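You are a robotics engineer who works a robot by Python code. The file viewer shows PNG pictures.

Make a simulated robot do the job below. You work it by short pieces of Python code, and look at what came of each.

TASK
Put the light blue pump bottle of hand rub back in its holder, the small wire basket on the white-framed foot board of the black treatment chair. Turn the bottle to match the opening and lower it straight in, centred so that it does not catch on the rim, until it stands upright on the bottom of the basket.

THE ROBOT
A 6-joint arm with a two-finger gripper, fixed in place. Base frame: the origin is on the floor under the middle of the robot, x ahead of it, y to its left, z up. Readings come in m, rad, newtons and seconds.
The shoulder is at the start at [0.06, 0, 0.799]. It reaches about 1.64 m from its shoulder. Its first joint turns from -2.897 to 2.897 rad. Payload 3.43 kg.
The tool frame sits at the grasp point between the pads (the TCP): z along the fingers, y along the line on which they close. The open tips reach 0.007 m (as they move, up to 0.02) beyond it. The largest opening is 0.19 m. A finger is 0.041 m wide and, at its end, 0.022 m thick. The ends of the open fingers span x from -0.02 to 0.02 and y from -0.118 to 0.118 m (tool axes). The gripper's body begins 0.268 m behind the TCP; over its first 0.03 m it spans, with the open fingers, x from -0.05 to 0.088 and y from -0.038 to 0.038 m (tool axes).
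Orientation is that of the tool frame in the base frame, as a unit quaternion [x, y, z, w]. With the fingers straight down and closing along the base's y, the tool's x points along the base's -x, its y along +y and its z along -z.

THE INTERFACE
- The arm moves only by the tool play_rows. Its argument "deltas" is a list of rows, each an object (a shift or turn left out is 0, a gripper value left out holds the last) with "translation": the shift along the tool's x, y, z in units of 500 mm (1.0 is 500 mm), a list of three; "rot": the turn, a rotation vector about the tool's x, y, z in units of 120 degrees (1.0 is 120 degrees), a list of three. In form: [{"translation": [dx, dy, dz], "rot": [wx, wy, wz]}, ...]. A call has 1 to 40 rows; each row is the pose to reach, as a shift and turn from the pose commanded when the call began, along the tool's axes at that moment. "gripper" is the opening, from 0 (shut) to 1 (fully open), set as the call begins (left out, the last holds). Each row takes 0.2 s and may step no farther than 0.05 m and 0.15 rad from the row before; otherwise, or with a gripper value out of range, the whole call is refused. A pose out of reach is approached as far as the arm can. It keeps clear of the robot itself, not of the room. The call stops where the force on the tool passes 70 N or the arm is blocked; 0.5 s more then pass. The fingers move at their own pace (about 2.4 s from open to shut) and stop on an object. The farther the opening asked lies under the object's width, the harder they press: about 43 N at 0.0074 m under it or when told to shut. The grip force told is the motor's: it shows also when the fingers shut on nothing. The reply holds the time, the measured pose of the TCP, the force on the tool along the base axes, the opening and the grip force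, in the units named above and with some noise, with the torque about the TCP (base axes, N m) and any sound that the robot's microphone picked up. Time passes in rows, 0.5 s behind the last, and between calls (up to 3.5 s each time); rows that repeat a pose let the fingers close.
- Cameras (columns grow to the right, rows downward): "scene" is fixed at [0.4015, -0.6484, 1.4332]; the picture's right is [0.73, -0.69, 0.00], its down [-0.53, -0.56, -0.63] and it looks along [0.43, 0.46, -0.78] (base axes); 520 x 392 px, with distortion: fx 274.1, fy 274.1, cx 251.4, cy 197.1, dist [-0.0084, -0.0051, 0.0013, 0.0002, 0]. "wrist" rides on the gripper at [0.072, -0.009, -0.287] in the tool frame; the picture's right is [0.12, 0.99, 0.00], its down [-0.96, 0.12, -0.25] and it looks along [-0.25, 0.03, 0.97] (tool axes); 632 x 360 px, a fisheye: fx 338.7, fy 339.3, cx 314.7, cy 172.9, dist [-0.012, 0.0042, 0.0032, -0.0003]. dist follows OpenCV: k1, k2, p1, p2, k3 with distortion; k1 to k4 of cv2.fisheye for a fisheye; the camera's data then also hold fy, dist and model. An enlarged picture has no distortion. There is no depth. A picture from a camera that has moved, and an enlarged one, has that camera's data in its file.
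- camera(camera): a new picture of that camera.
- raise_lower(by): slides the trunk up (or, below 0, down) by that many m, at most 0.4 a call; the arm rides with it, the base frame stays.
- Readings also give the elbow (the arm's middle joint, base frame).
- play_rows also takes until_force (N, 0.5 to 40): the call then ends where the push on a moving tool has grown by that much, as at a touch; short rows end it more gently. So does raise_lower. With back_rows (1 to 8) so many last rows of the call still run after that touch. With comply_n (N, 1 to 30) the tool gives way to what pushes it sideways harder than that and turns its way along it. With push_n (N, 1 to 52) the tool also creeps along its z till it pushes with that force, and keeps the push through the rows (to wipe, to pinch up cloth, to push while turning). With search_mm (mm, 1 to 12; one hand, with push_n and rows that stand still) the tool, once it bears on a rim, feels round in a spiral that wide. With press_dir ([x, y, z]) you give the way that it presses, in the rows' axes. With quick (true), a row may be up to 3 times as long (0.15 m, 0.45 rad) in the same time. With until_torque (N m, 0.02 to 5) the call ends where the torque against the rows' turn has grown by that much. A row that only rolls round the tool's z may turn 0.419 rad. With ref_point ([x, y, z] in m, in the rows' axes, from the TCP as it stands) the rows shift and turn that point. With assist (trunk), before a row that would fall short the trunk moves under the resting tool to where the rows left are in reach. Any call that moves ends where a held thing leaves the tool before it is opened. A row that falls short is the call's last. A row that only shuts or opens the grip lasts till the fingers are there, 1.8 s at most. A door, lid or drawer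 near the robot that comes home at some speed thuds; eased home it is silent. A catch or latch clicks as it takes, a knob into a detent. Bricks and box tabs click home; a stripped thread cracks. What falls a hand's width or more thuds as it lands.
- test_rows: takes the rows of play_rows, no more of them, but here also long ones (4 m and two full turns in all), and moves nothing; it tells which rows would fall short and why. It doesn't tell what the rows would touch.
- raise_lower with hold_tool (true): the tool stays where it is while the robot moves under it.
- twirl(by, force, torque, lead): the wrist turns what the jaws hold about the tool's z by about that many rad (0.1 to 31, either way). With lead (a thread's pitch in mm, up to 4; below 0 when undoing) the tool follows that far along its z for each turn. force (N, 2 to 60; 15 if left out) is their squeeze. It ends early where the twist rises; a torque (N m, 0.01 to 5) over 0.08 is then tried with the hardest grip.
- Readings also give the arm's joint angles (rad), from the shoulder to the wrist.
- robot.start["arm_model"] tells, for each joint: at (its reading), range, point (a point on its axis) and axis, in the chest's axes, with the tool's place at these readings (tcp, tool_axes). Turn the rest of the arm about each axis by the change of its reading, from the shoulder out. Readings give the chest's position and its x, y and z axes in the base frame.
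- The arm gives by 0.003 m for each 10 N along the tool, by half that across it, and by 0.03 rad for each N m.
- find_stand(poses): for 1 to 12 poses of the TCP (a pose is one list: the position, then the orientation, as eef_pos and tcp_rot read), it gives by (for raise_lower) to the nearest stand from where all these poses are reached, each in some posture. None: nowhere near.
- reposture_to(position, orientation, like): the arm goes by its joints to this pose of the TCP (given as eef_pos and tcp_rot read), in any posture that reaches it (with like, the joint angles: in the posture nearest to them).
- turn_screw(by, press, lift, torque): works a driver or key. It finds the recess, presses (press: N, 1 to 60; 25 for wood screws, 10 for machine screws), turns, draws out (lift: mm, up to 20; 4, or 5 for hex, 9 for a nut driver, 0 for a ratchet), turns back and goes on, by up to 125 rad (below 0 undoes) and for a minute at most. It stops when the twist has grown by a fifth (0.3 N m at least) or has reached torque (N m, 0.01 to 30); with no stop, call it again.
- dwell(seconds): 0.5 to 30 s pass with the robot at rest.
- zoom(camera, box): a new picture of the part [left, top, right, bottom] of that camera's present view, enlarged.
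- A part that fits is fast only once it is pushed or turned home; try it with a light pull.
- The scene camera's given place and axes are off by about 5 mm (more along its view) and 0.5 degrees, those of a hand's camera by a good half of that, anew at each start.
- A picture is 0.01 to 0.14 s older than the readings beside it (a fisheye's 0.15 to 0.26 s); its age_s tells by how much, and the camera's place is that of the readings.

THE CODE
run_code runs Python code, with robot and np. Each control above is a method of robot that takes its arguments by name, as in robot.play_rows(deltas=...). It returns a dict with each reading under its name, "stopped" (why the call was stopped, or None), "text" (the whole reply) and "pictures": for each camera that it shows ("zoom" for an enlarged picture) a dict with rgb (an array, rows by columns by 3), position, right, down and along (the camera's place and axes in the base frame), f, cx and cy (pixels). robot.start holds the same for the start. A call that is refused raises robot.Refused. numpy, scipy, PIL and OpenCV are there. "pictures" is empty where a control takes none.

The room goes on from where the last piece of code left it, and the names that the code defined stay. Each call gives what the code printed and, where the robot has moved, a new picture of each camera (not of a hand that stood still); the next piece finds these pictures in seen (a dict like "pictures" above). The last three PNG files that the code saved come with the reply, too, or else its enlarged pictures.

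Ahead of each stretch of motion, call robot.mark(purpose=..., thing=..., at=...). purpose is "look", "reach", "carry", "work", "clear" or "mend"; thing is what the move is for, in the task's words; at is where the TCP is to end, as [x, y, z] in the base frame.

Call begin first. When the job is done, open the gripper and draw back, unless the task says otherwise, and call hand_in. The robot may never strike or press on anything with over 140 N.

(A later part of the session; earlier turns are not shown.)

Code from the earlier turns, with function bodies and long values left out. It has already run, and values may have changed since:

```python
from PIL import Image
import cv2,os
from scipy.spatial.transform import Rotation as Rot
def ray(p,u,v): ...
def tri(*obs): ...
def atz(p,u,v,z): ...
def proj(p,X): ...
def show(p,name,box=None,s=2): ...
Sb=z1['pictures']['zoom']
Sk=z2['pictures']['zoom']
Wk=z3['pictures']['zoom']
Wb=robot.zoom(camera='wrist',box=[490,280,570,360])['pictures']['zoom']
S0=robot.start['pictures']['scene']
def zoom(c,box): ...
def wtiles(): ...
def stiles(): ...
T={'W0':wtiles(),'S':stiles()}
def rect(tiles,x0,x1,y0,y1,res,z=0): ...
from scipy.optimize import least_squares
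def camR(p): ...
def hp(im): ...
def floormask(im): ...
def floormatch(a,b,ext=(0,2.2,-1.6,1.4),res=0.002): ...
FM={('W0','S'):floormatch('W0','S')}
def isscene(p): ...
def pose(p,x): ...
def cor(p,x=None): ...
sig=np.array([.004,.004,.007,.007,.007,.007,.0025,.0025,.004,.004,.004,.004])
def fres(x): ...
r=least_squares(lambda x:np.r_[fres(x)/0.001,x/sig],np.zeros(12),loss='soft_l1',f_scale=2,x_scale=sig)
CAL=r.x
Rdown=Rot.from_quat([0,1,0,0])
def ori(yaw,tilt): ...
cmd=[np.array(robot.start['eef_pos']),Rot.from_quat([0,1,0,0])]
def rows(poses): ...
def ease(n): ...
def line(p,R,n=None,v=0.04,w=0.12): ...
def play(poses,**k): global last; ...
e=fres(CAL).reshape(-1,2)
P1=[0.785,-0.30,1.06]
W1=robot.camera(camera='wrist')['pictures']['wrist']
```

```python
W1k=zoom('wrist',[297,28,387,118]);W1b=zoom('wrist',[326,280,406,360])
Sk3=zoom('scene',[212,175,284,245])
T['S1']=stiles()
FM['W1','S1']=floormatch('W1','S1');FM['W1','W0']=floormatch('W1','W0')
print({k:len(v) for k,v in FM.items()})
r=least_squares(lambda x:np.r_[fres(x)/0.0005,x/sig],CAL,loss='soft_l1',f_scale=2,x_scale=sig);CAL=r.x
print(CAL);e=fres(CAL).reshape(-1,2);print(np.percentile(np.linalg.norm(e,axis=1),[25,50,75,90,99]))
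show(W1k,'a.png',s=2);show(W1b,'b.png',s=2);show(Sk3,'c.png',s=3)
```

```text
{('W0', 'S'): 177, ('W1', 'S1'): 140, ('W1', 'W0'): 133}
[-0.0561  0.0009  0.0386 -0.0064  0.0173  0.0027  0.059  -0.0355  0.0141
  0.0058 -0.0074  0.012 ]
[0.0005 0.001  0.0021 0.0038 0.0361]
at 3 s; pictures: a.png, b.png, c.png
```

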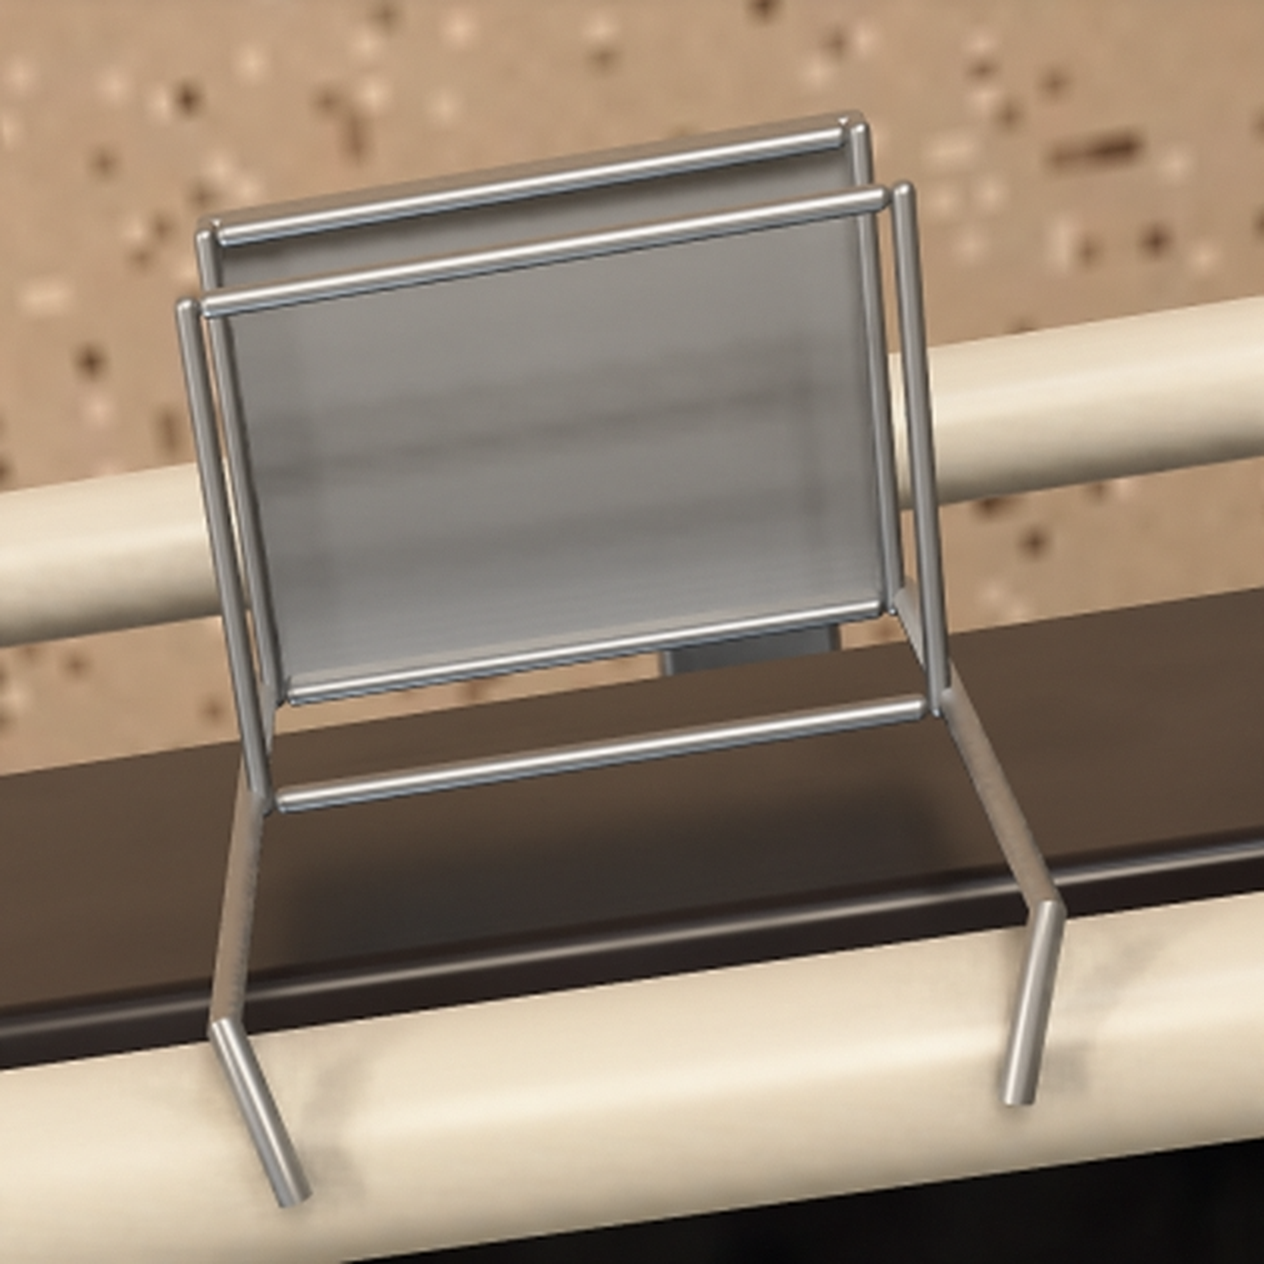

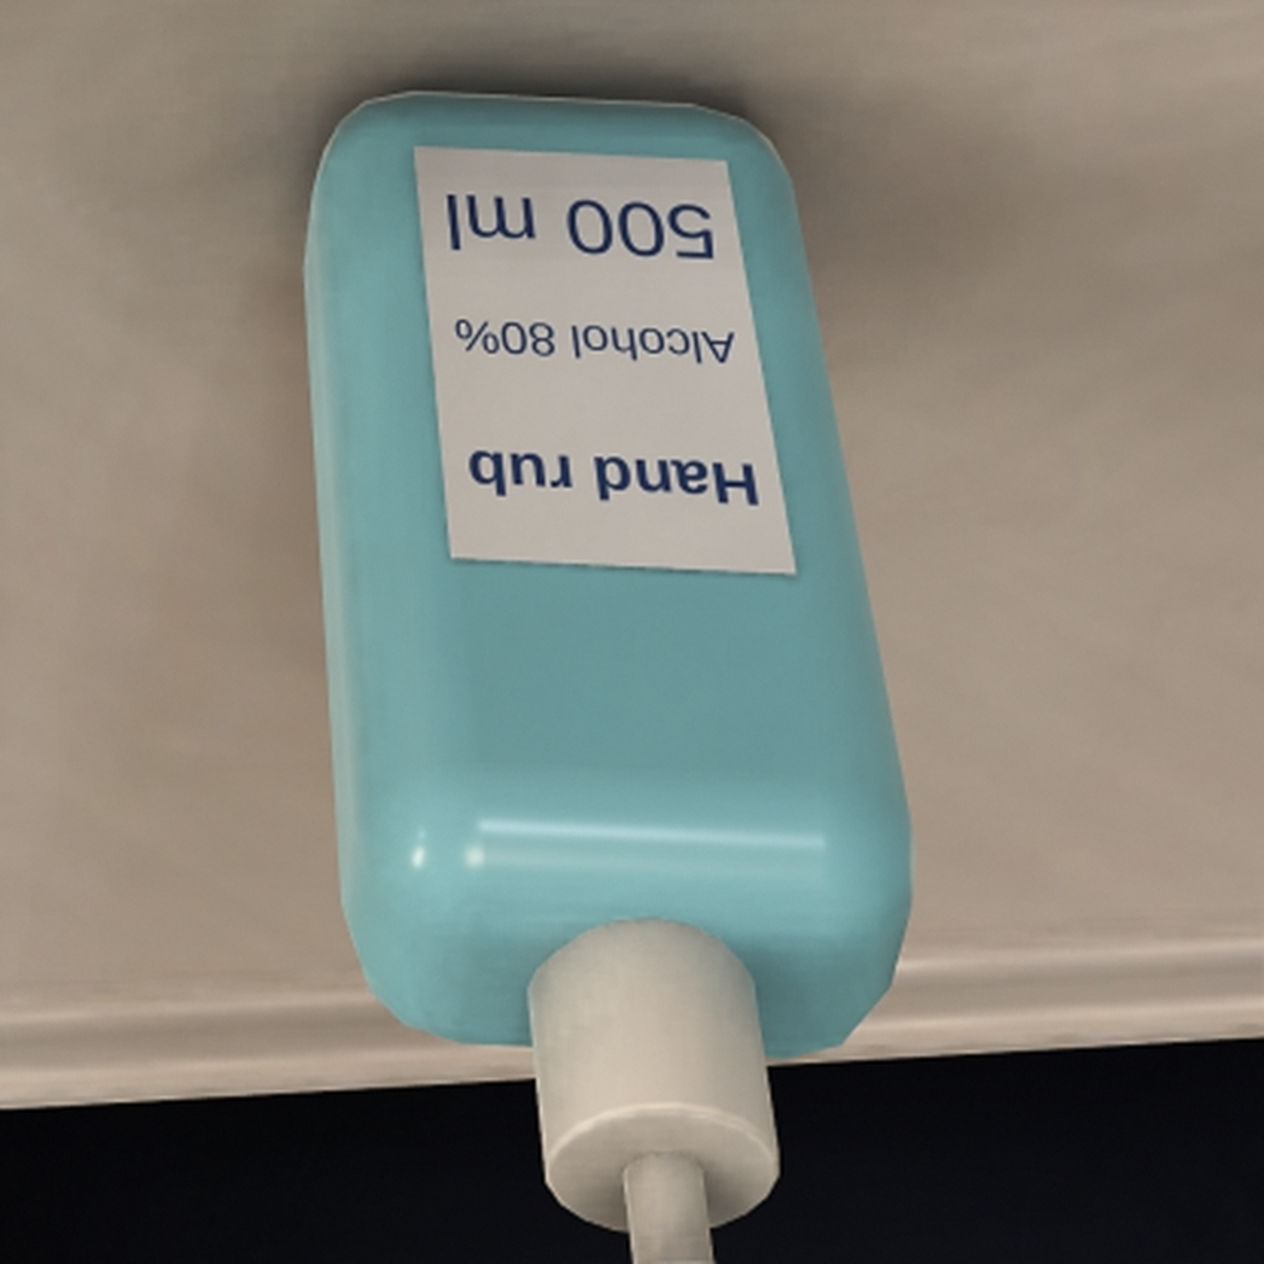

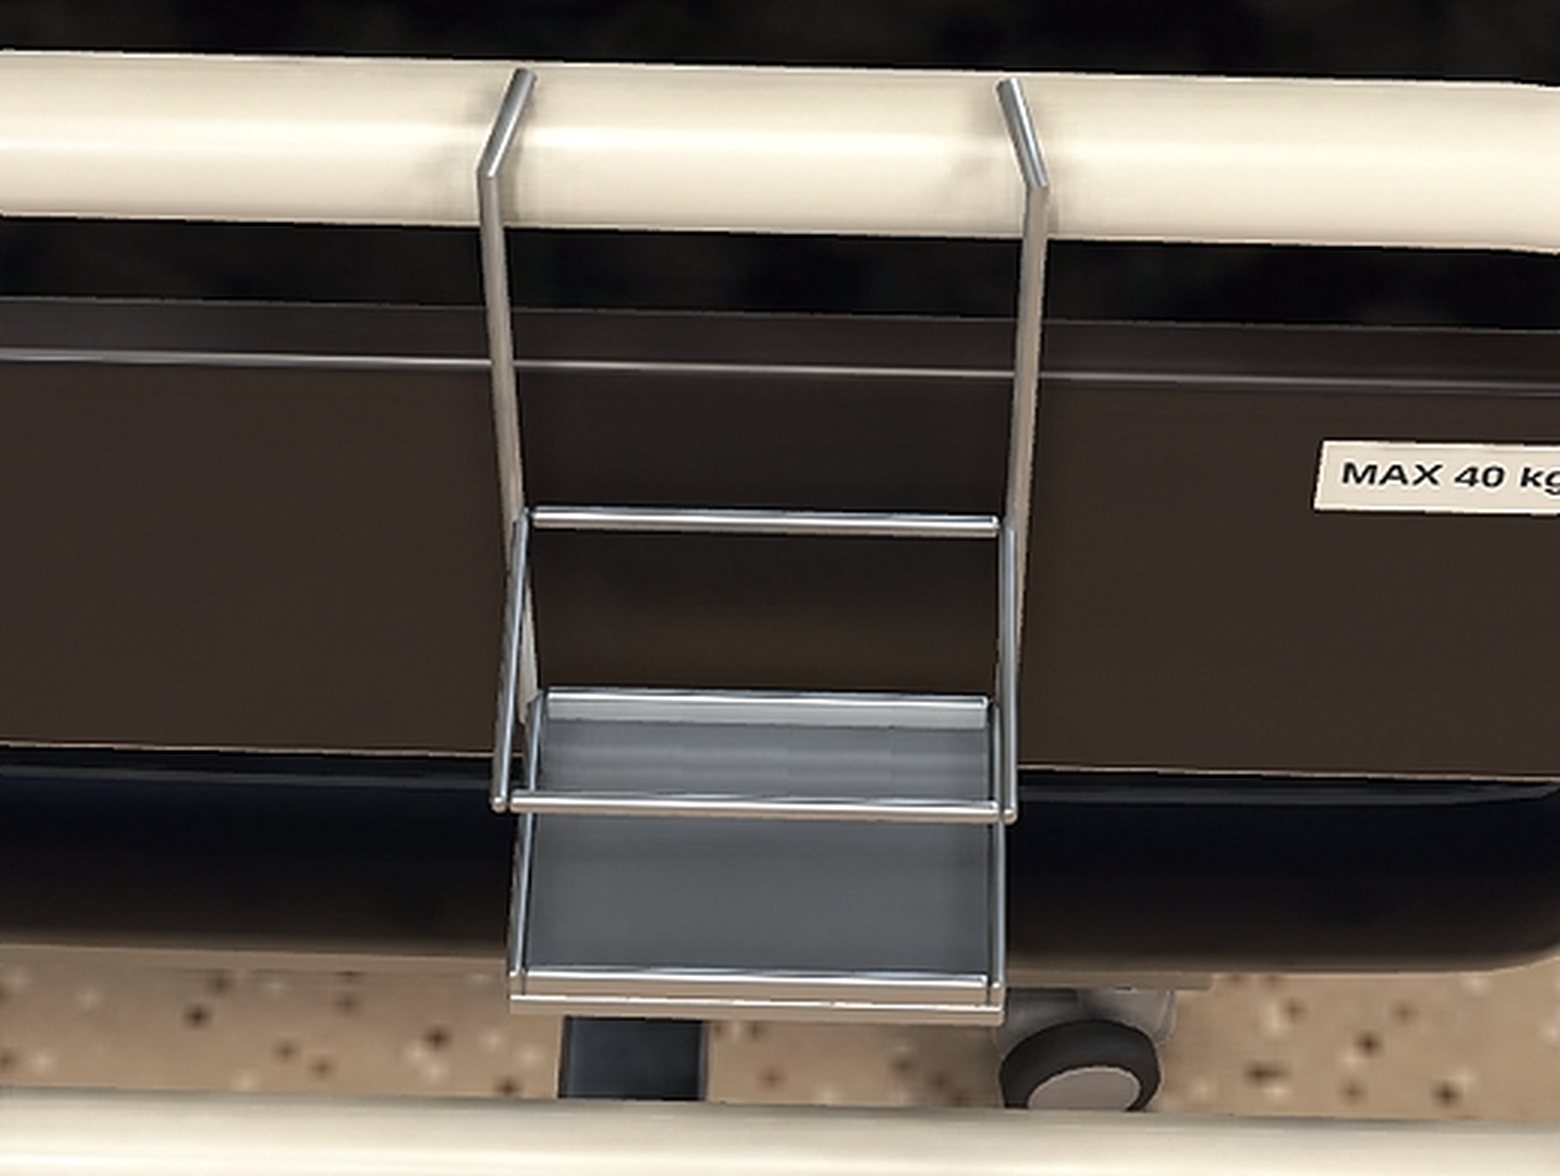

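```python
views={'W0':T['W0'][0],'W1':T['W1'][0]}
def vid(p):
    for i,(k,v) in enumerate(views.items()):
        if np.allclose(p['position'],v['position'],atol=1.5e-3): return i
def pose(p,x):
    if isscene(p): e=x[:6]
    else:
        i=vid(p);e=x[6:12]+(x[12+6*i:18+6*i] if i is not None and len(x)>=18+6*i else 0)
    R=camR(p);return np.array(p['position'])+R@e[:3],R@Rot.from_rotvec(e[3:]).as_matrix()
def o_(p,u,v,s=1): return (p,(u+0.5)/s-0.5,(v+0.5)/s-0.5)
PT={
'tFL':[o_(Sk3,499,803,3),o_(W1k,904,193,2),o_(Wk,311,174)],
'tFR':[o_(Sk3,1009,814,3),o_(W1k,187,309,2),o_(Wk,118,310)],
'tBL':[o_(Sk3,523,516,3),o_(W1k,938,706,2)],
'tBR':[o_(Sk3,1007,527,3),o_(W1k,263,803,2)],
'lFL':[o_(Sk3,517,974,3),o_(W1k,860,131,2)],
'lFR':[o_(Sk3,997,983,3),o_(W1k,205,238,2)],
'lBL':[o_(Sk3,540,694,3),o_(W1k,893,605,2)],
'lBR':[o_(Sk3,995,704,3),o_(W1k,273,697,2)],
'hbL':[o_(Sk3,488,175,3),o_(W1k,1048,907,2),o_(Wk,520,365)],
'hbR':[o_(Sk3,1038,187,3),o_(W1k,225,1025,2)],
'heL':[o_(Sk3,526,72,3),o_(W1k,1017,1101,2),o_(Wk,540,422)],
'heR':[o_(Sk3,1007,81,3),o_(W1k,296,1199,2)],
'TL':[o_(Sb,407.5,468.5,2),o_(Wb,423.5,438),o_(W1b,796,574,2)],
'TR':[o_(Sb,542,485,2),o_(Wb,314.5,480),o_(W1b,451,557,2)],
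'BL':[o_(Sb,410,649,2),o_(Wb,293,308),o_(W1b,726,161,2)],
'BR':[o_(Sb,538,666,2),o_(W1b,414,147,2)],
}
def pres(x):
    out=[]
    for n,obs in PT.items():
        ob=[(cor(p,x),u,v) for p,u,v in obs];X,_=tri(*ob)
        for p,u,v in ob: out+=list((proj(p,X)-[u,v])/p['f'])
    return np.array(out)
def rob(r,c=2): return np.sign(r)*c*np.sqrt(np.log1p((r/c)**2))
def solve(vs=(.001,.002),x0=None):
    sg=np.r_[sig,np.tile([vs[0]]*3+[vs[1]]*3,len(views))]
    x=np.zeros(len(sg))
    for c in (50,5,2):
        r=least_squares(lambda x:np.r_[rob(fres(x)/0.0006,c),rob(pres(x)/0.0006,c),x/sg],x,x_scale=sg);x=r.x
    print(x.reshape(-1,6));e=fres(x).reshape(-1,2);print(np.percentile(np.linalg.norm(e,axis=1),[25,50,75,90,99]),pres(x).std())
    return x
CAL=solve()
def pts():
    X={}
    for n,obs in PT.items():
        X[n],e=tri(*[(cor(p),u,v) for p,u,v in obs]);print(n,X[n],e)
    return X
X=pts()
print({a:b for a,b in seen['wrist'].items() if a!='rgb'})
W1kb=zoom('wrist',[297,28,387,118]);print({a:b for a,b in W1kb.items() if a!='rgb'});print({a:b for a,b in W1k.items() if a!='rgb'})
t2=zoom('wrist',[0,0,180,180]);print(cv2.phaseCorrelate(hp(t2['rgb']),hp(T['W1'][0]['rgb'])))
```

```text
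[[ 0.0079 -0.0054  0.0097 -0.0031  0.0067 -0.0053]
 [ 0.0016 -0.0027 -0.0007  0.0073  0.0016  0.0022]
 [ 0.     -0.0004  0.0003 -0.006   0.0011 -0.0008]
 [ 0.0002 -0.     -0.0004  0.0078 -0.0007  0.0014]]
[0.0002 0.0003 0.0004 0.0006 0.0394] 0.0003958267255737062
tFL [ 0.6765 -0.2939  0.7709] [0.0007, 0.0004, 0.0011]
tFR [ 0.7385 -0.3554  0.7702] [0.0001, 0.0003, 0.0004]
tBL [ 0.7196 -0.251   0.7707] [0.0, 0.0]
tBR [ 0.7807 -0.3124  0.7714] [0.0, 0.0]
lFL [ 0.6762 -0.2948  0.7155] [0.0004, 0.0004]
lFR [ 0.7378 -0.3558  0.7162] [0.0001, 0.0001]
lBL [ 0.7196 -0.2518  0.7158] [0.0003, 0.0003]
lBR [ 0.7805 -0.3126  0.7165] [0.0002, 0.0002]
hbL [ 0.7174 -0.2508  0.8651] [0.0005, 0.0002, 0.0007]
hbR [ 0.7814 -0.3138  0.8643] [0.0001, 0.0001]
heL [ 0.7352 -0.2402  0.8677] [0.0002, 0.0001, 0.0001]
heR [ 0.7914 -0.2965  0.8685] [0.0, 0.0]
TL [1.0042 0.009  0.9522] [0.0006, 0.0004, 0.0002]
TR [ 1.0328 -0.029   0.9509] [0.0005, 0.0005, 0.0]
BL [1.0039 0.0088 0.8826] [0.0006, 0.0005, 0.0]
BR [ 1.0347 -0.0275  0.8788] [0.0003, 0.0003]
{'position': array([ 0.6588, -0.3846,  1.3142]), 'right': array([-0.5953,  0.8028, -0.0325]), 'down': array([0.6787, 0.524 , 0.5146]), 'along': array([ 0.4301,  0.2843, -0.8568]), 'f': 338.7, 'cx': 314.7, 'cy': 172.9, 'fy': 339.3, 'dist': array([-0.012 ,  0.0042,  0.0032, -0.0003]), 'model': 'fisheye', 'age_s': 0.24}
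{'position': array([ 0.6588, -0.3846,  1.3142]), 'right': array([-0.5953,  0.8028, -0.0325]), 'down': array([0.6787, 0.524 , 0.5146]), 'along': array([ 0.4301,  0.2843, -0.8568]), 'f': 2101.9, 'cx': 130.8, 'cy': 975.5, 'age_s': 0.24}
{'position': array([ 0.6588, -0.3846,  1.3142]), 'right': array([-0.5953,  0.8028, -0.0325]), 'down': array([0.6787, 0.524 , 0.5146]), 'along': array([ 0.4301,  0.2843, -0.8568]), 'f': 2101.9, 'cx': 130.8, 'cy': 975.5, 'age_s': 0.24}
((0.0026063990776492574, 0.00017996992698954273), 1.0095087483525276)
at 3 s; pictures: 064_zoom.png, 065_zoom.png
```

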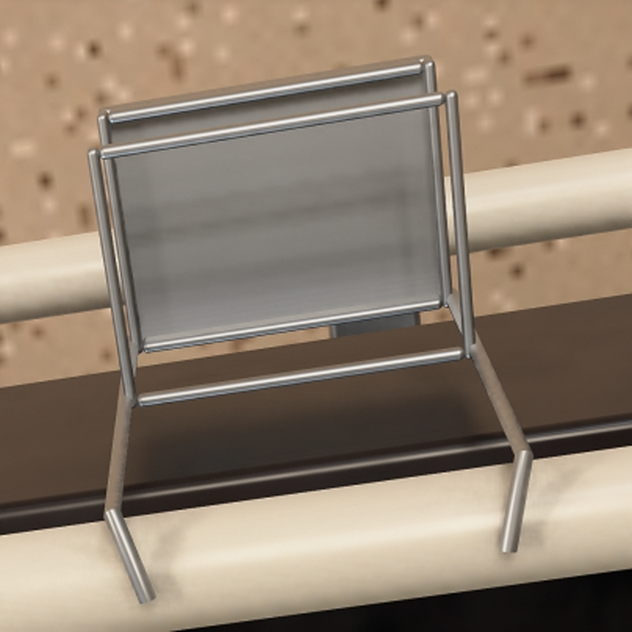

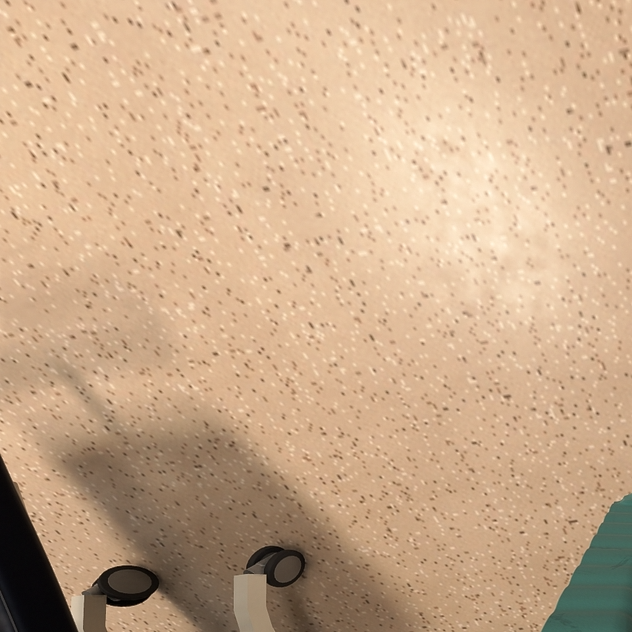

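```python
d=robot.dwell(seconds=0.7);print(d['text'])
T['W2']=wtiles();W2k=zoom('wrist',[297,25,387,115]);W2b=zoom('wrist',[326,280,406,360])
print({a:b for a,b in W2k.items() if a!='rgb'})
for p in T['W0']+[Wk,Wb]: p['vid']=0
for p in T['W1']+[W1k,W1b]: p['vid']=1
for p in T['W2']+[W2k,W2b]: p['vid']=2
def vid(p): return p.get('vid')
views['W2']=T['W2'][0]
FM['W2','S1']=floormatch('W2','S1');FM['W2','W0']=floormatch('W2','W0')
show(W2k,'a.png',s=2);show(W2b,'b.png',s=2)
```

```text
t: 3.3
eef_pos: [0.7846, -0.3003, 1.0602]
tcp_rot: [-0.255, 0.956, 0.04, 0.143]
force: [0.0, -0.8, 0.6]
mean force: [-0.09, 0.18, -0.34]
wrist_torque: [-0.01, 0.0, 0.03]
grip_width: 0.19
finger_force: 0.0
joint angles: [0.527, 0.225, 0.0, 1.478, 0.267, 1.3, -1.103]
elbow: [0.2381, -0.1042, 1.4755]
trunk travel left (down, up): [-0.174, 0.066]
chest position: [-0.0004, -0.0004, 0.7981]
chest axes: [[1.0, 0.0, -0.0001], [0.0, 1.0, 0.0001], [0.0001, -0.0001, 1.0]]
{'position': array([ 0.6572, -0.3847,  1.3125]), 'right': array([-0.5942,  0.8037, -0.0323]), 'down': array([0.6769, 0.5214, 0.5197]), 'along': array([ 0.4345,  0.2869, -0.8537]), 'f': 2089.5, 'cx': 131.0, 'cy': 992.2, 'age_s': 0.238}
at 3 s; pictures: scene, wrist, a.png, b.png
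```

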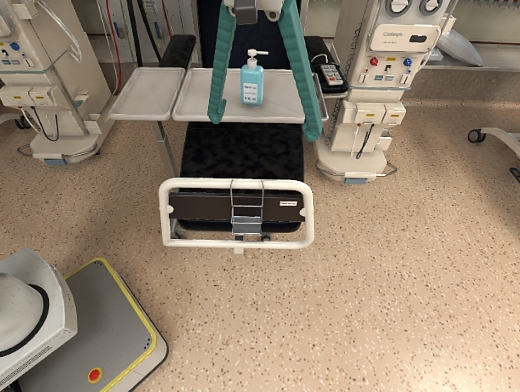

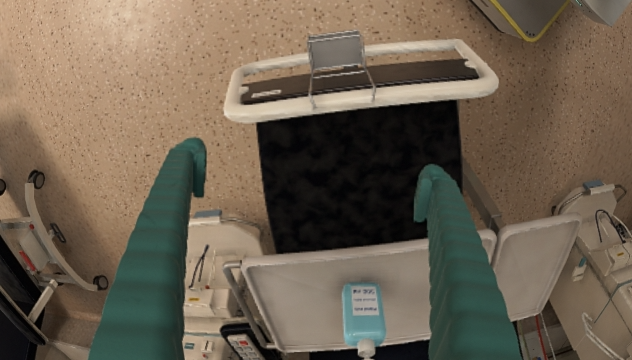

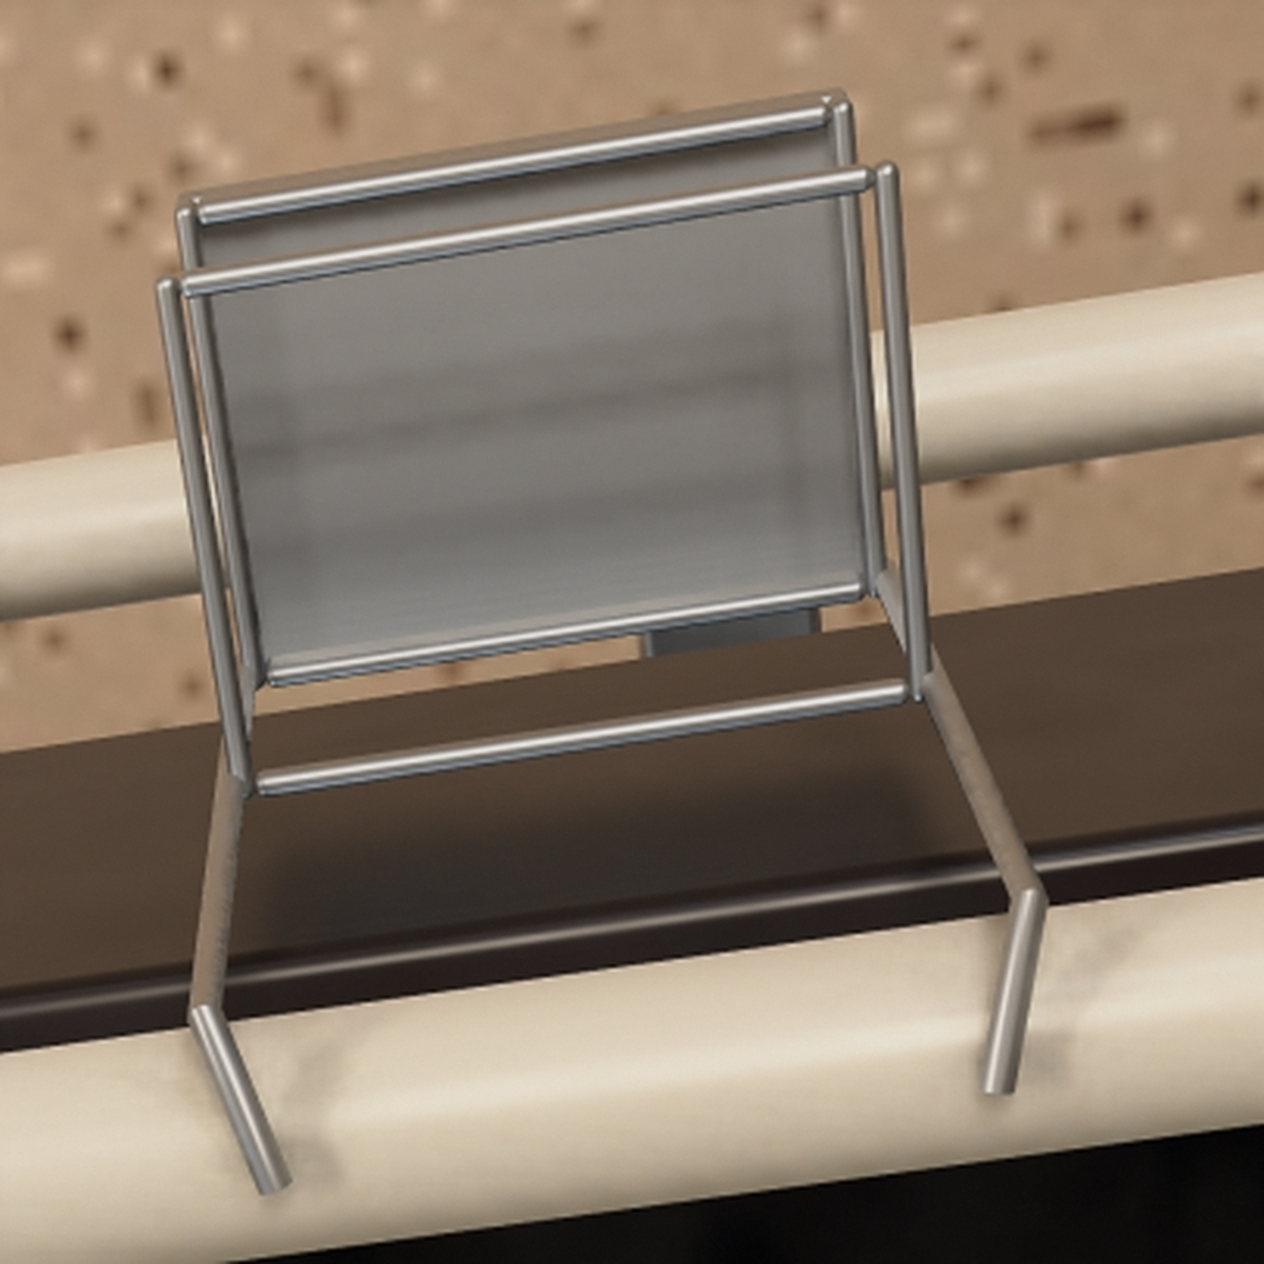

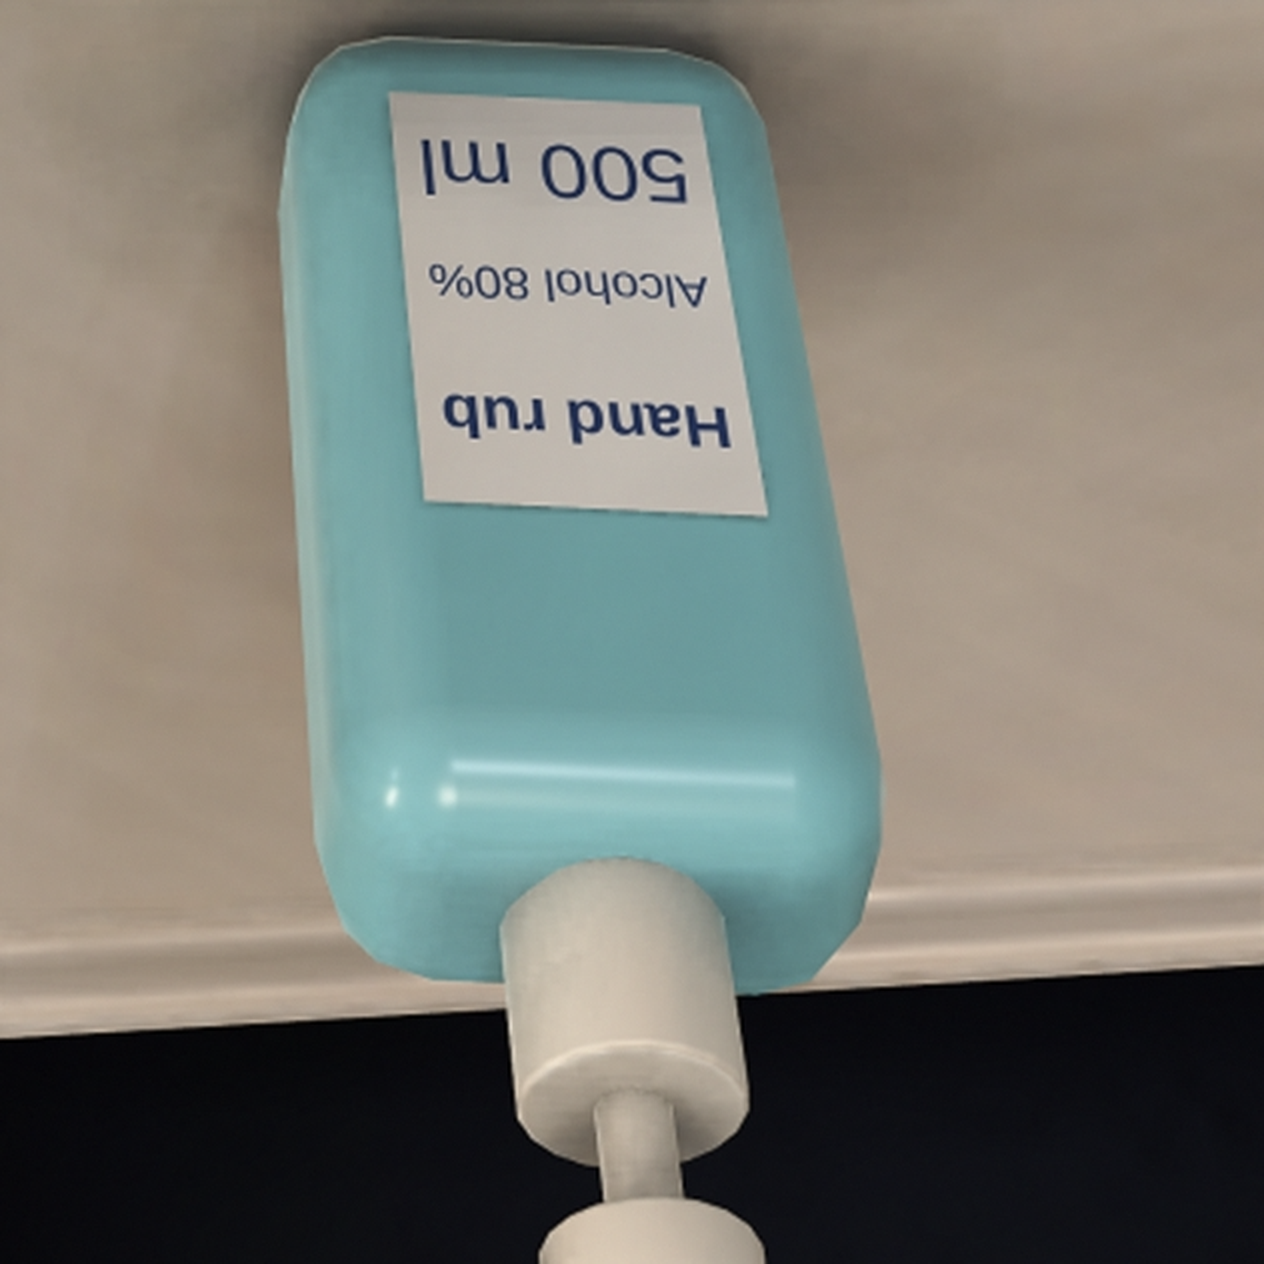

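```python
def track(pa,u,v,pb,h=14,s=45):
    ga=cv2.cvtColor(pa['rgb'],cv2.COLOR_RGB2GRAY).astype(np.float32);gb=cv2.cvtColor(pb['rgb'],cv2.COLOR_RGB2GRAY).astype(np.float32)
    t=cv2.getRectSubPix(ga,(2*h+1,2*h+1),(u,v));w=cv2.getRectSubPix(gb,(2*(h+s)+1,)*2,(u,v))
    r=cv2.matchTemplate(w,t,cv2.TM_CCOEFF_NORMED);_,mx,_,(i,j)=cv2.minMaxLoc(r)
    dx=i-s+0.5*(r[j,i-1]-r[j,i+1])/(r[j,i-1]-2*mx+r[j,i+1]);dy=j-s+0.5*(r[j-1,i]-r[j+1,i])/(r[j-1,i]-2*mx+r[j+1,i])
    return (pb,u+dx,v+dy)
for n in PT:
    PT[n]=[track(p,u,v,W2k) if p is W1k else track(p,u,v,W2b) if p is W1b else (p,u,v) for p,u,v in PT[n]]
del FM['W1','S1'],FM['W1','W0']
CAL=solve((.0005,.001));X=pts()
def basket():
    c=np.mean([X[k] for k in('tFL','tFR','tBL','tBR')],0);cl=np.mean([X[k] for k in('lFL','lFR','lBL','lBR')],0)
    w=np.mean([X[a+'L']-X[a+'R'] for a in('tF','tB','lF','lB')],0);d=np.mean([X[a+'B'+b]-X[a+'F'+b] for a in 'tl' for b in 'LR'],0)
    print('basket',c,cl,np.linalg.norm(w),np.linalg.norm(d),np.degrees(np.arctan2(w[1],w[0]))-90,np.degrees(np.arctan2(d[1],d[0])));return c,cl
basket()
for a,b in(('TL','TR'),('BL','BR')):
    z=(X[a][2]+X[b][2])/2
    for k in(0,-1):
        w=atz(cor(PT[a][k][0]),*PT[a][k][1:],z)-atz(cor(PT[b][k][0]),*PT[b][k][1:],z);print(np.linalg.norm(w),np.degrees(np.arctan2(w[1],w[0]))-90)
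print('pump top',tri(o_(cor(Sb),491,158,2),(cor(T['W2'][6]),*track(T['W1'][6],225,600,T['W2'][6])[1:2],track(T['W1'][6],225,600,T['W2'][6])[2]+16)))
print('collar top',tri(o_(cor(Sb),491,245,2),o_(cor(W2b),634,1104,2)))
```

```text
[[ 0.0074 -0.0038  0.0082 -0.0026  0.0088 -0.0028]
 [-0.0002 -0.0043 -0.0013  0.0029  0.0038  0.0043]
 [ 0.0003 -0.0003  0.0002 -0.002  -0.0016  0.0004]
 [-0.     -0.      0.     -0.     -0.     -0.    ]
 [-0.0003  0.0002 -0.0003  0.0022  0.0018 -0.0001]]
[0.0002 0.0003 0.0004 0.0006 0.0177] 0.0004015339974936922
tFL [ 0.6761 -0.2957  0.7711] [0.0007, 0.0005, 0.0011]
tFR [ 0.7379 -0.3575  0.7704] [0.0001, 0.0003, 0.0004]
tBL [ 0.7194 -0.2528  0.7708] [0.0, 0.0]
tBR [ 0.7804 -0.3145  0.7715] [0.0, 0.0]
lFL [ 0.6758 -0.2966  0.7158] [0.0004, 0.0004]
lFR [ 0.7372 -0.3578  0.7164] [0.0001, 0.0001]
lBL [ 0.7194 -0.2535  0.7159] [0.0003, 0.0003]
lBR [ 0.7801 -0.3147  0.7166] [0.0002, 0.0002]
hbL [ 0.7171 -0.2527  0.8654] [0.0005, 0.0001, 0.0007]
hbR [ 0.781  -0.316   0.8645] [0.0001, 0.0001]
heL [ 0.7352 -0.2419  0.8676] [0.0002, 0.0001, 0.0001]
heR [ 0.7912 -0.2985  0.8686] [0.0, 0.0]
TL [1.0051 0.0065 0.9525] [0.0006, 0.0004, 0.0002]
TR [ 1.0338 -0.0314  0.951 ] [0.0005, 0.0005, 0.0001]
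BL [1.005  0.0064 0.8828] [0.0006, 0.0006, 0.0]
BR [ 1.0358 -0.03    0.8788] [0.0003, 0.0003]
basket [ 0.7284 -0.3051  0.7709] [ 0.7281 -0.3056  0.7162] 0.08677168984779371 0.0608349393662768 44.899638613259725 44.96841163305646
0.04791355534447426 33.83333591782696
0.048064166064101306 34.256133668883706
0.048399852902328726 33.723599329641786
0.048128264162590736 34.42193630981973
pump top (array([ 1.0368, -0.0016,  1.0491]), [0.0001, 0.0001])
collar top (array([1.0452, 0.0067, 1.0161]), [0.0001, 0.0001])
at 3 s; pictures: none, as the robot has not moved
```

```python
def bluemask(p):
    f=cv2.GaussianBlur(p['rgb'],(0,0),0.8).astype(float)
    m=((f[...,2]-f[...,0])>18)&(f[...,2]>0.955*f[...,1])&(f[...,2]>70)
    n,l,st,_=cv2.connectedComponentsWithStats(cv2.morphologyEx(m.astype(np.uint8),cv2.MORPH_OPEN,np.ones((3,3))));return (l==1+np.argmax(st[1:,4])).astype(np.uint8)
ang=np.radians(np.arange(0,360,3));D=np.c_[np.cos(ang),np.sin(ang)]
def hullpts(p):
    c=max(cv2.findContours(bluemask(p),cv2.RETR_EXTERNAL,cv2.CHAIN_APPROX_NONE)[0],key=len);h=cv2.convexHull(c)
    c=c[:,0].astype(float);k=[cv2.pointPolygonTest(h,tuple(q),True)<1.5 for q in c];return c[k][::4]
sph=np.array([[np.cos(a)*np.cos(b),np.sin(a)*np.cos(b),np.sin(b)] for a in np.radians(np.arange(0,360,15)+.01) for b in np.radians(np.arange(-90,91,15)+.01)])
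def model(b):
    cx,cy,yaw,z0,h,w,d,r=b
    cs=np.array([[i*(d/2-r),j*(w/2-r),h/2+k*(h/2-r)] for i in(-1,1) for j in(-1,1) for k in(-1,1)])
    return Rot.from_euler('z',yaw,degrees=True).apply((cs[:,None]+r*sph[None]).reshape(-1,3))+[cx,cy,z0]
def projN(p,P):
    c=(P-p['position'])@np.array([p['right'],p['down'],p['along']]).T;return c[:,:2]/c[:,2:]*p['f']+[p['cx'],p['cy']]
from scipy.spatial import ConvexHull
def sdist(p,P,c):
    eq=ConvexHull(projN(p,P)).equations;return (c@eq[:,:2].T+eq[:,2]).max(1)
def fitb(vs,b0):
    cs=[(cor(p),hullpts(p)) for p in vs]
    def f(y):
        b=y[:8];lw,l0,l1=y[8:];P=model(b);out=[sdist(p,P,c)+0.5 for p,c in cs]
        R=Rot.from_euler('z',b[2],degrees=True)
        for n,(j,z) in dict(TL=(1,l1),TR=(-1,l1),BL=(1,l0),BR=(-1,l0)).items():
            Q=R.apply([-b[6]/2-0.0004,j*lw/2,z])+[b[0],b[1],b[3]]
            for p,u,v in PT[n]: out.append(4*(proj(cor(p),Q)-[u,v]))
        return np.concatenate(out)
    r=least_squares(f,b0,x_scale=[.001,.001,1]+[.001]*8,loss='soft_l1',diff_step=None);print(r.x,np.abs(r.fun).mean());return r.x
def overlay(p,P,name,s=2):
    im=cv2.resize(p['rgb'],None,fx=s,fy=s,interpolation=cv2.INTER_CUBIC);q=(projN(cor(p),P)+.5)*s-.5
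    cv2.polylines(im,[np.round(q[ConvexHull(q).vertices]*16).astype(np.int32)],True,(255,0,0),1,cv2.LINE_AA,4);Image.fromarray(im).save(name)
B=fitb([Sb,W2b],[1.041,0.002,34,0.865,0.13,0.074,0.05,0.012,0.048,0.016,0.087])
overlay(Sb,model(B[:8]),'a.png');overlay(W2b,model(B[:8]),'b.png',1)
f1=zoom('scene',[195,85,255,130]);f2=zoom('scene',[285,102,345,147])
Image.fromarray(np.hstack([f1['rgb'],f2['rgb']])).save('c.png')
```

```text
[ 1.0411  0.0025 34.126   0.8627  0.1337  0.0744  0.0483  0.0151  0.0484
  0.0176  0.0879] 0.662254227069194
at 3 s; pictures: a.png, b.png, c.png
```

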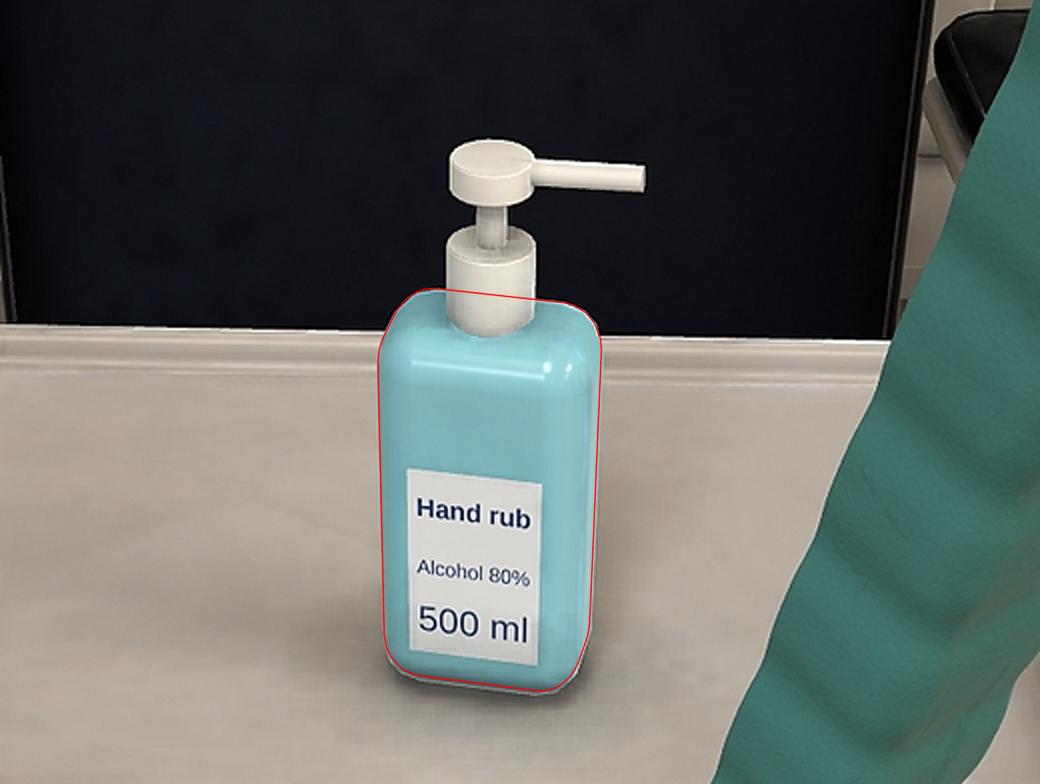

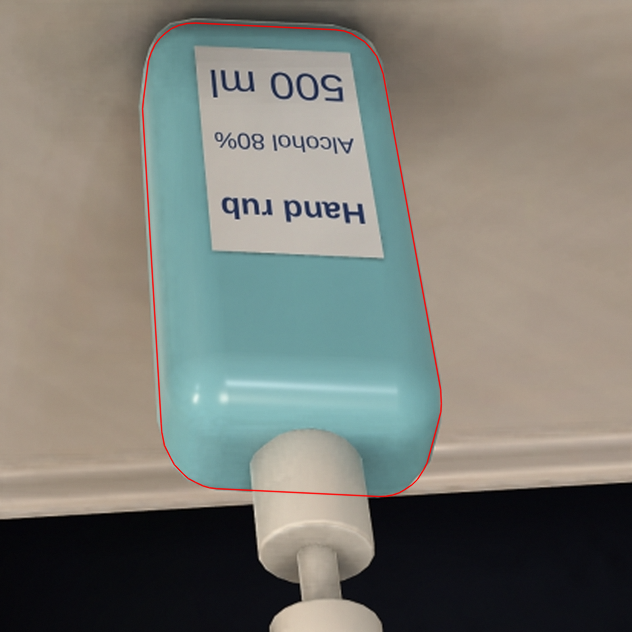

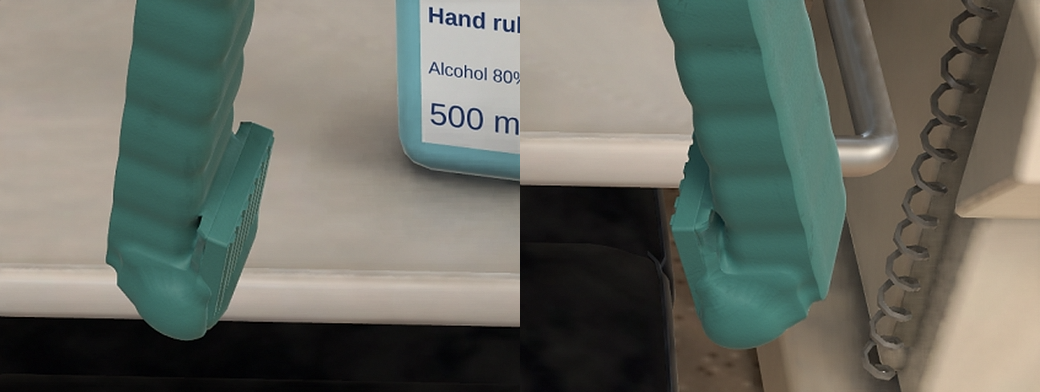

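```python
yawB=34.1;fw=np.array([np.cos(np.radians(yawB)),np.sin(np.radians(yawB)),0])
G=np.array([1.0411,0.0023,0.964])-0.005*fw;RG=ori(yawB,30)
P2=G-0.10*RG.apply([0,0,1])
robot.mark(purpose='reach',thing='light blue pump bottle of hand rub',at=P2.tolist())
play(line(P2,RG),gripper=0.72)
d3=robot.dwell(seconds=0.7);print(d3['text'])
T['W3']=wtiles();W3=robot.camera(camera='wrist')['pictures']['wrist']
q=np.array([proj(W3,x) for x in model(B[:8])[::37]]);lo,hi=q.min(0),q.max(0);c=(lo+hi)/2;s=max(hi-lo)/2+12
W3b=zoom('wrist',[c[0]-s,c[1]-s,c[0]+s,c[1]+s])
for p in T['W3']+[W3b,W3]: p['vid']=3
views['W3']=W3
show(W3b,'a.png',s=2)
```

```text
t: 6.6
eef_pos: [0.9945, -0.0288, 1.0497]
tcp_rot: [-0.282, 0.923, 0.076, 0.248]
force: [-0.4, -0.1, -0.3]
wrist_torque: [-0.01, 0.04, 0.03]
grip_width: 0.1368
finger_force: 0.1
joint angles: [0.188, 0.314, 0.0, 1.44, 0.424, 1.038, -0.935]
elbow: [0.3177, -0.0492, 1.4582]
joints allow a turn about the tool's z of: [3.84, -2.094]
trunk travel left (down, up): [-0.174, 0.066]
chest position: [-0.0003, -0.0003, 0.7981]
chest axes: [[1.0, 0.0, -0.0001], [0.0, 1.0, 0.0], [0.0001, 0.0, 1.0]]
t: 7.3
eef_pos: [0.9943, -0.029, 1.0497]
tcp_rot: [-0.284, 0.923, 0.077, 0.248]
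force: [0.7, -0.1, -0.2]
mean force: [0.12, 0.16, -0.04]
wrist_torque: [0.0, 0.01, 0.0]
grip_width: 0.1368
finger_force: 0.0
joint angles: [0.188, 0.314, 0.0, 1.442, 0.426, 1.038, -0.937]
elbow: [0.32, -0.0504, 1.4589]
trunk travel left (down, up): [-0.174, 0.066]
chest position: [-0.0003, -0.0003, 0.7981]
chest axes: [[1.0, 0.0, -0.0001], [0.0, 1.0, 0.0], [0.0001, 0.0, 1.0]]
at 7 s; pictures: scene, wrist, a.png
```

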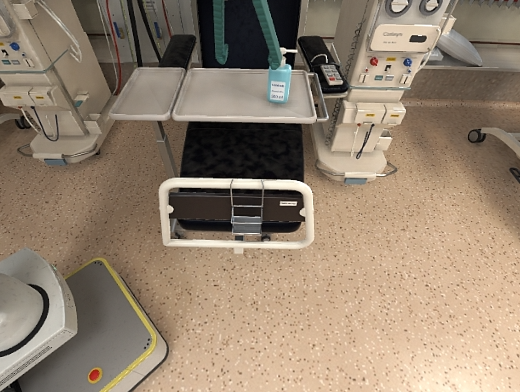

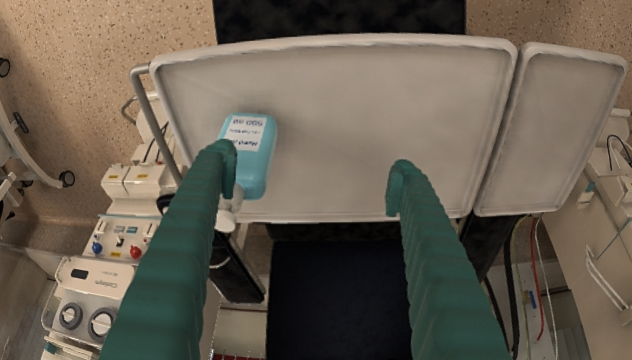

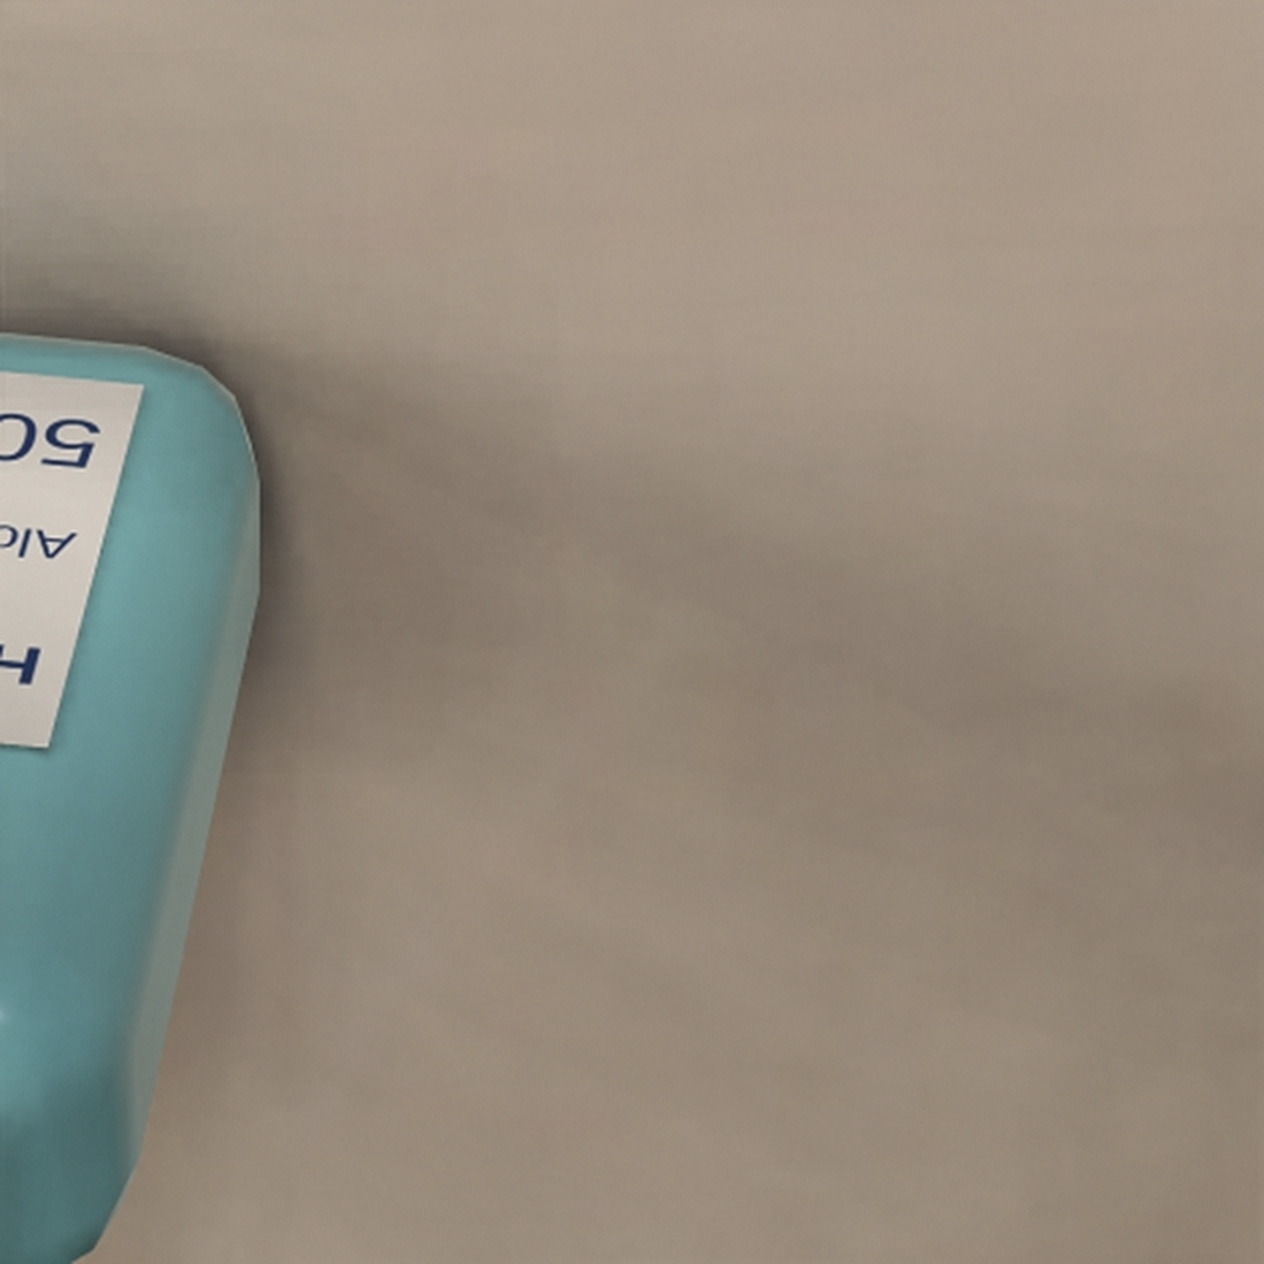

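```python
W3b=zoom('wrist',[180,105,310,235]);W3b['vid']=3
Sb3=zoom('scene',[243,35,323,115])
FM['W3','S1']=floormatch('W3','S1');FM['W3','W2']=floormatch('W3','W2');print({k:len(v) for k,v in FM.items()})
show(W3b,'a.png',s=2);show(Sb3,'b.png',s=3)
```

```text
{('W0', 'S'): 177, ('W2', 'S1'): 157, ('W2', 'W0'): 145, ('W3', 'S1'): 76, ('W3', 'W2'): 70}
at 7 s; pictures: a.png, b.png
```

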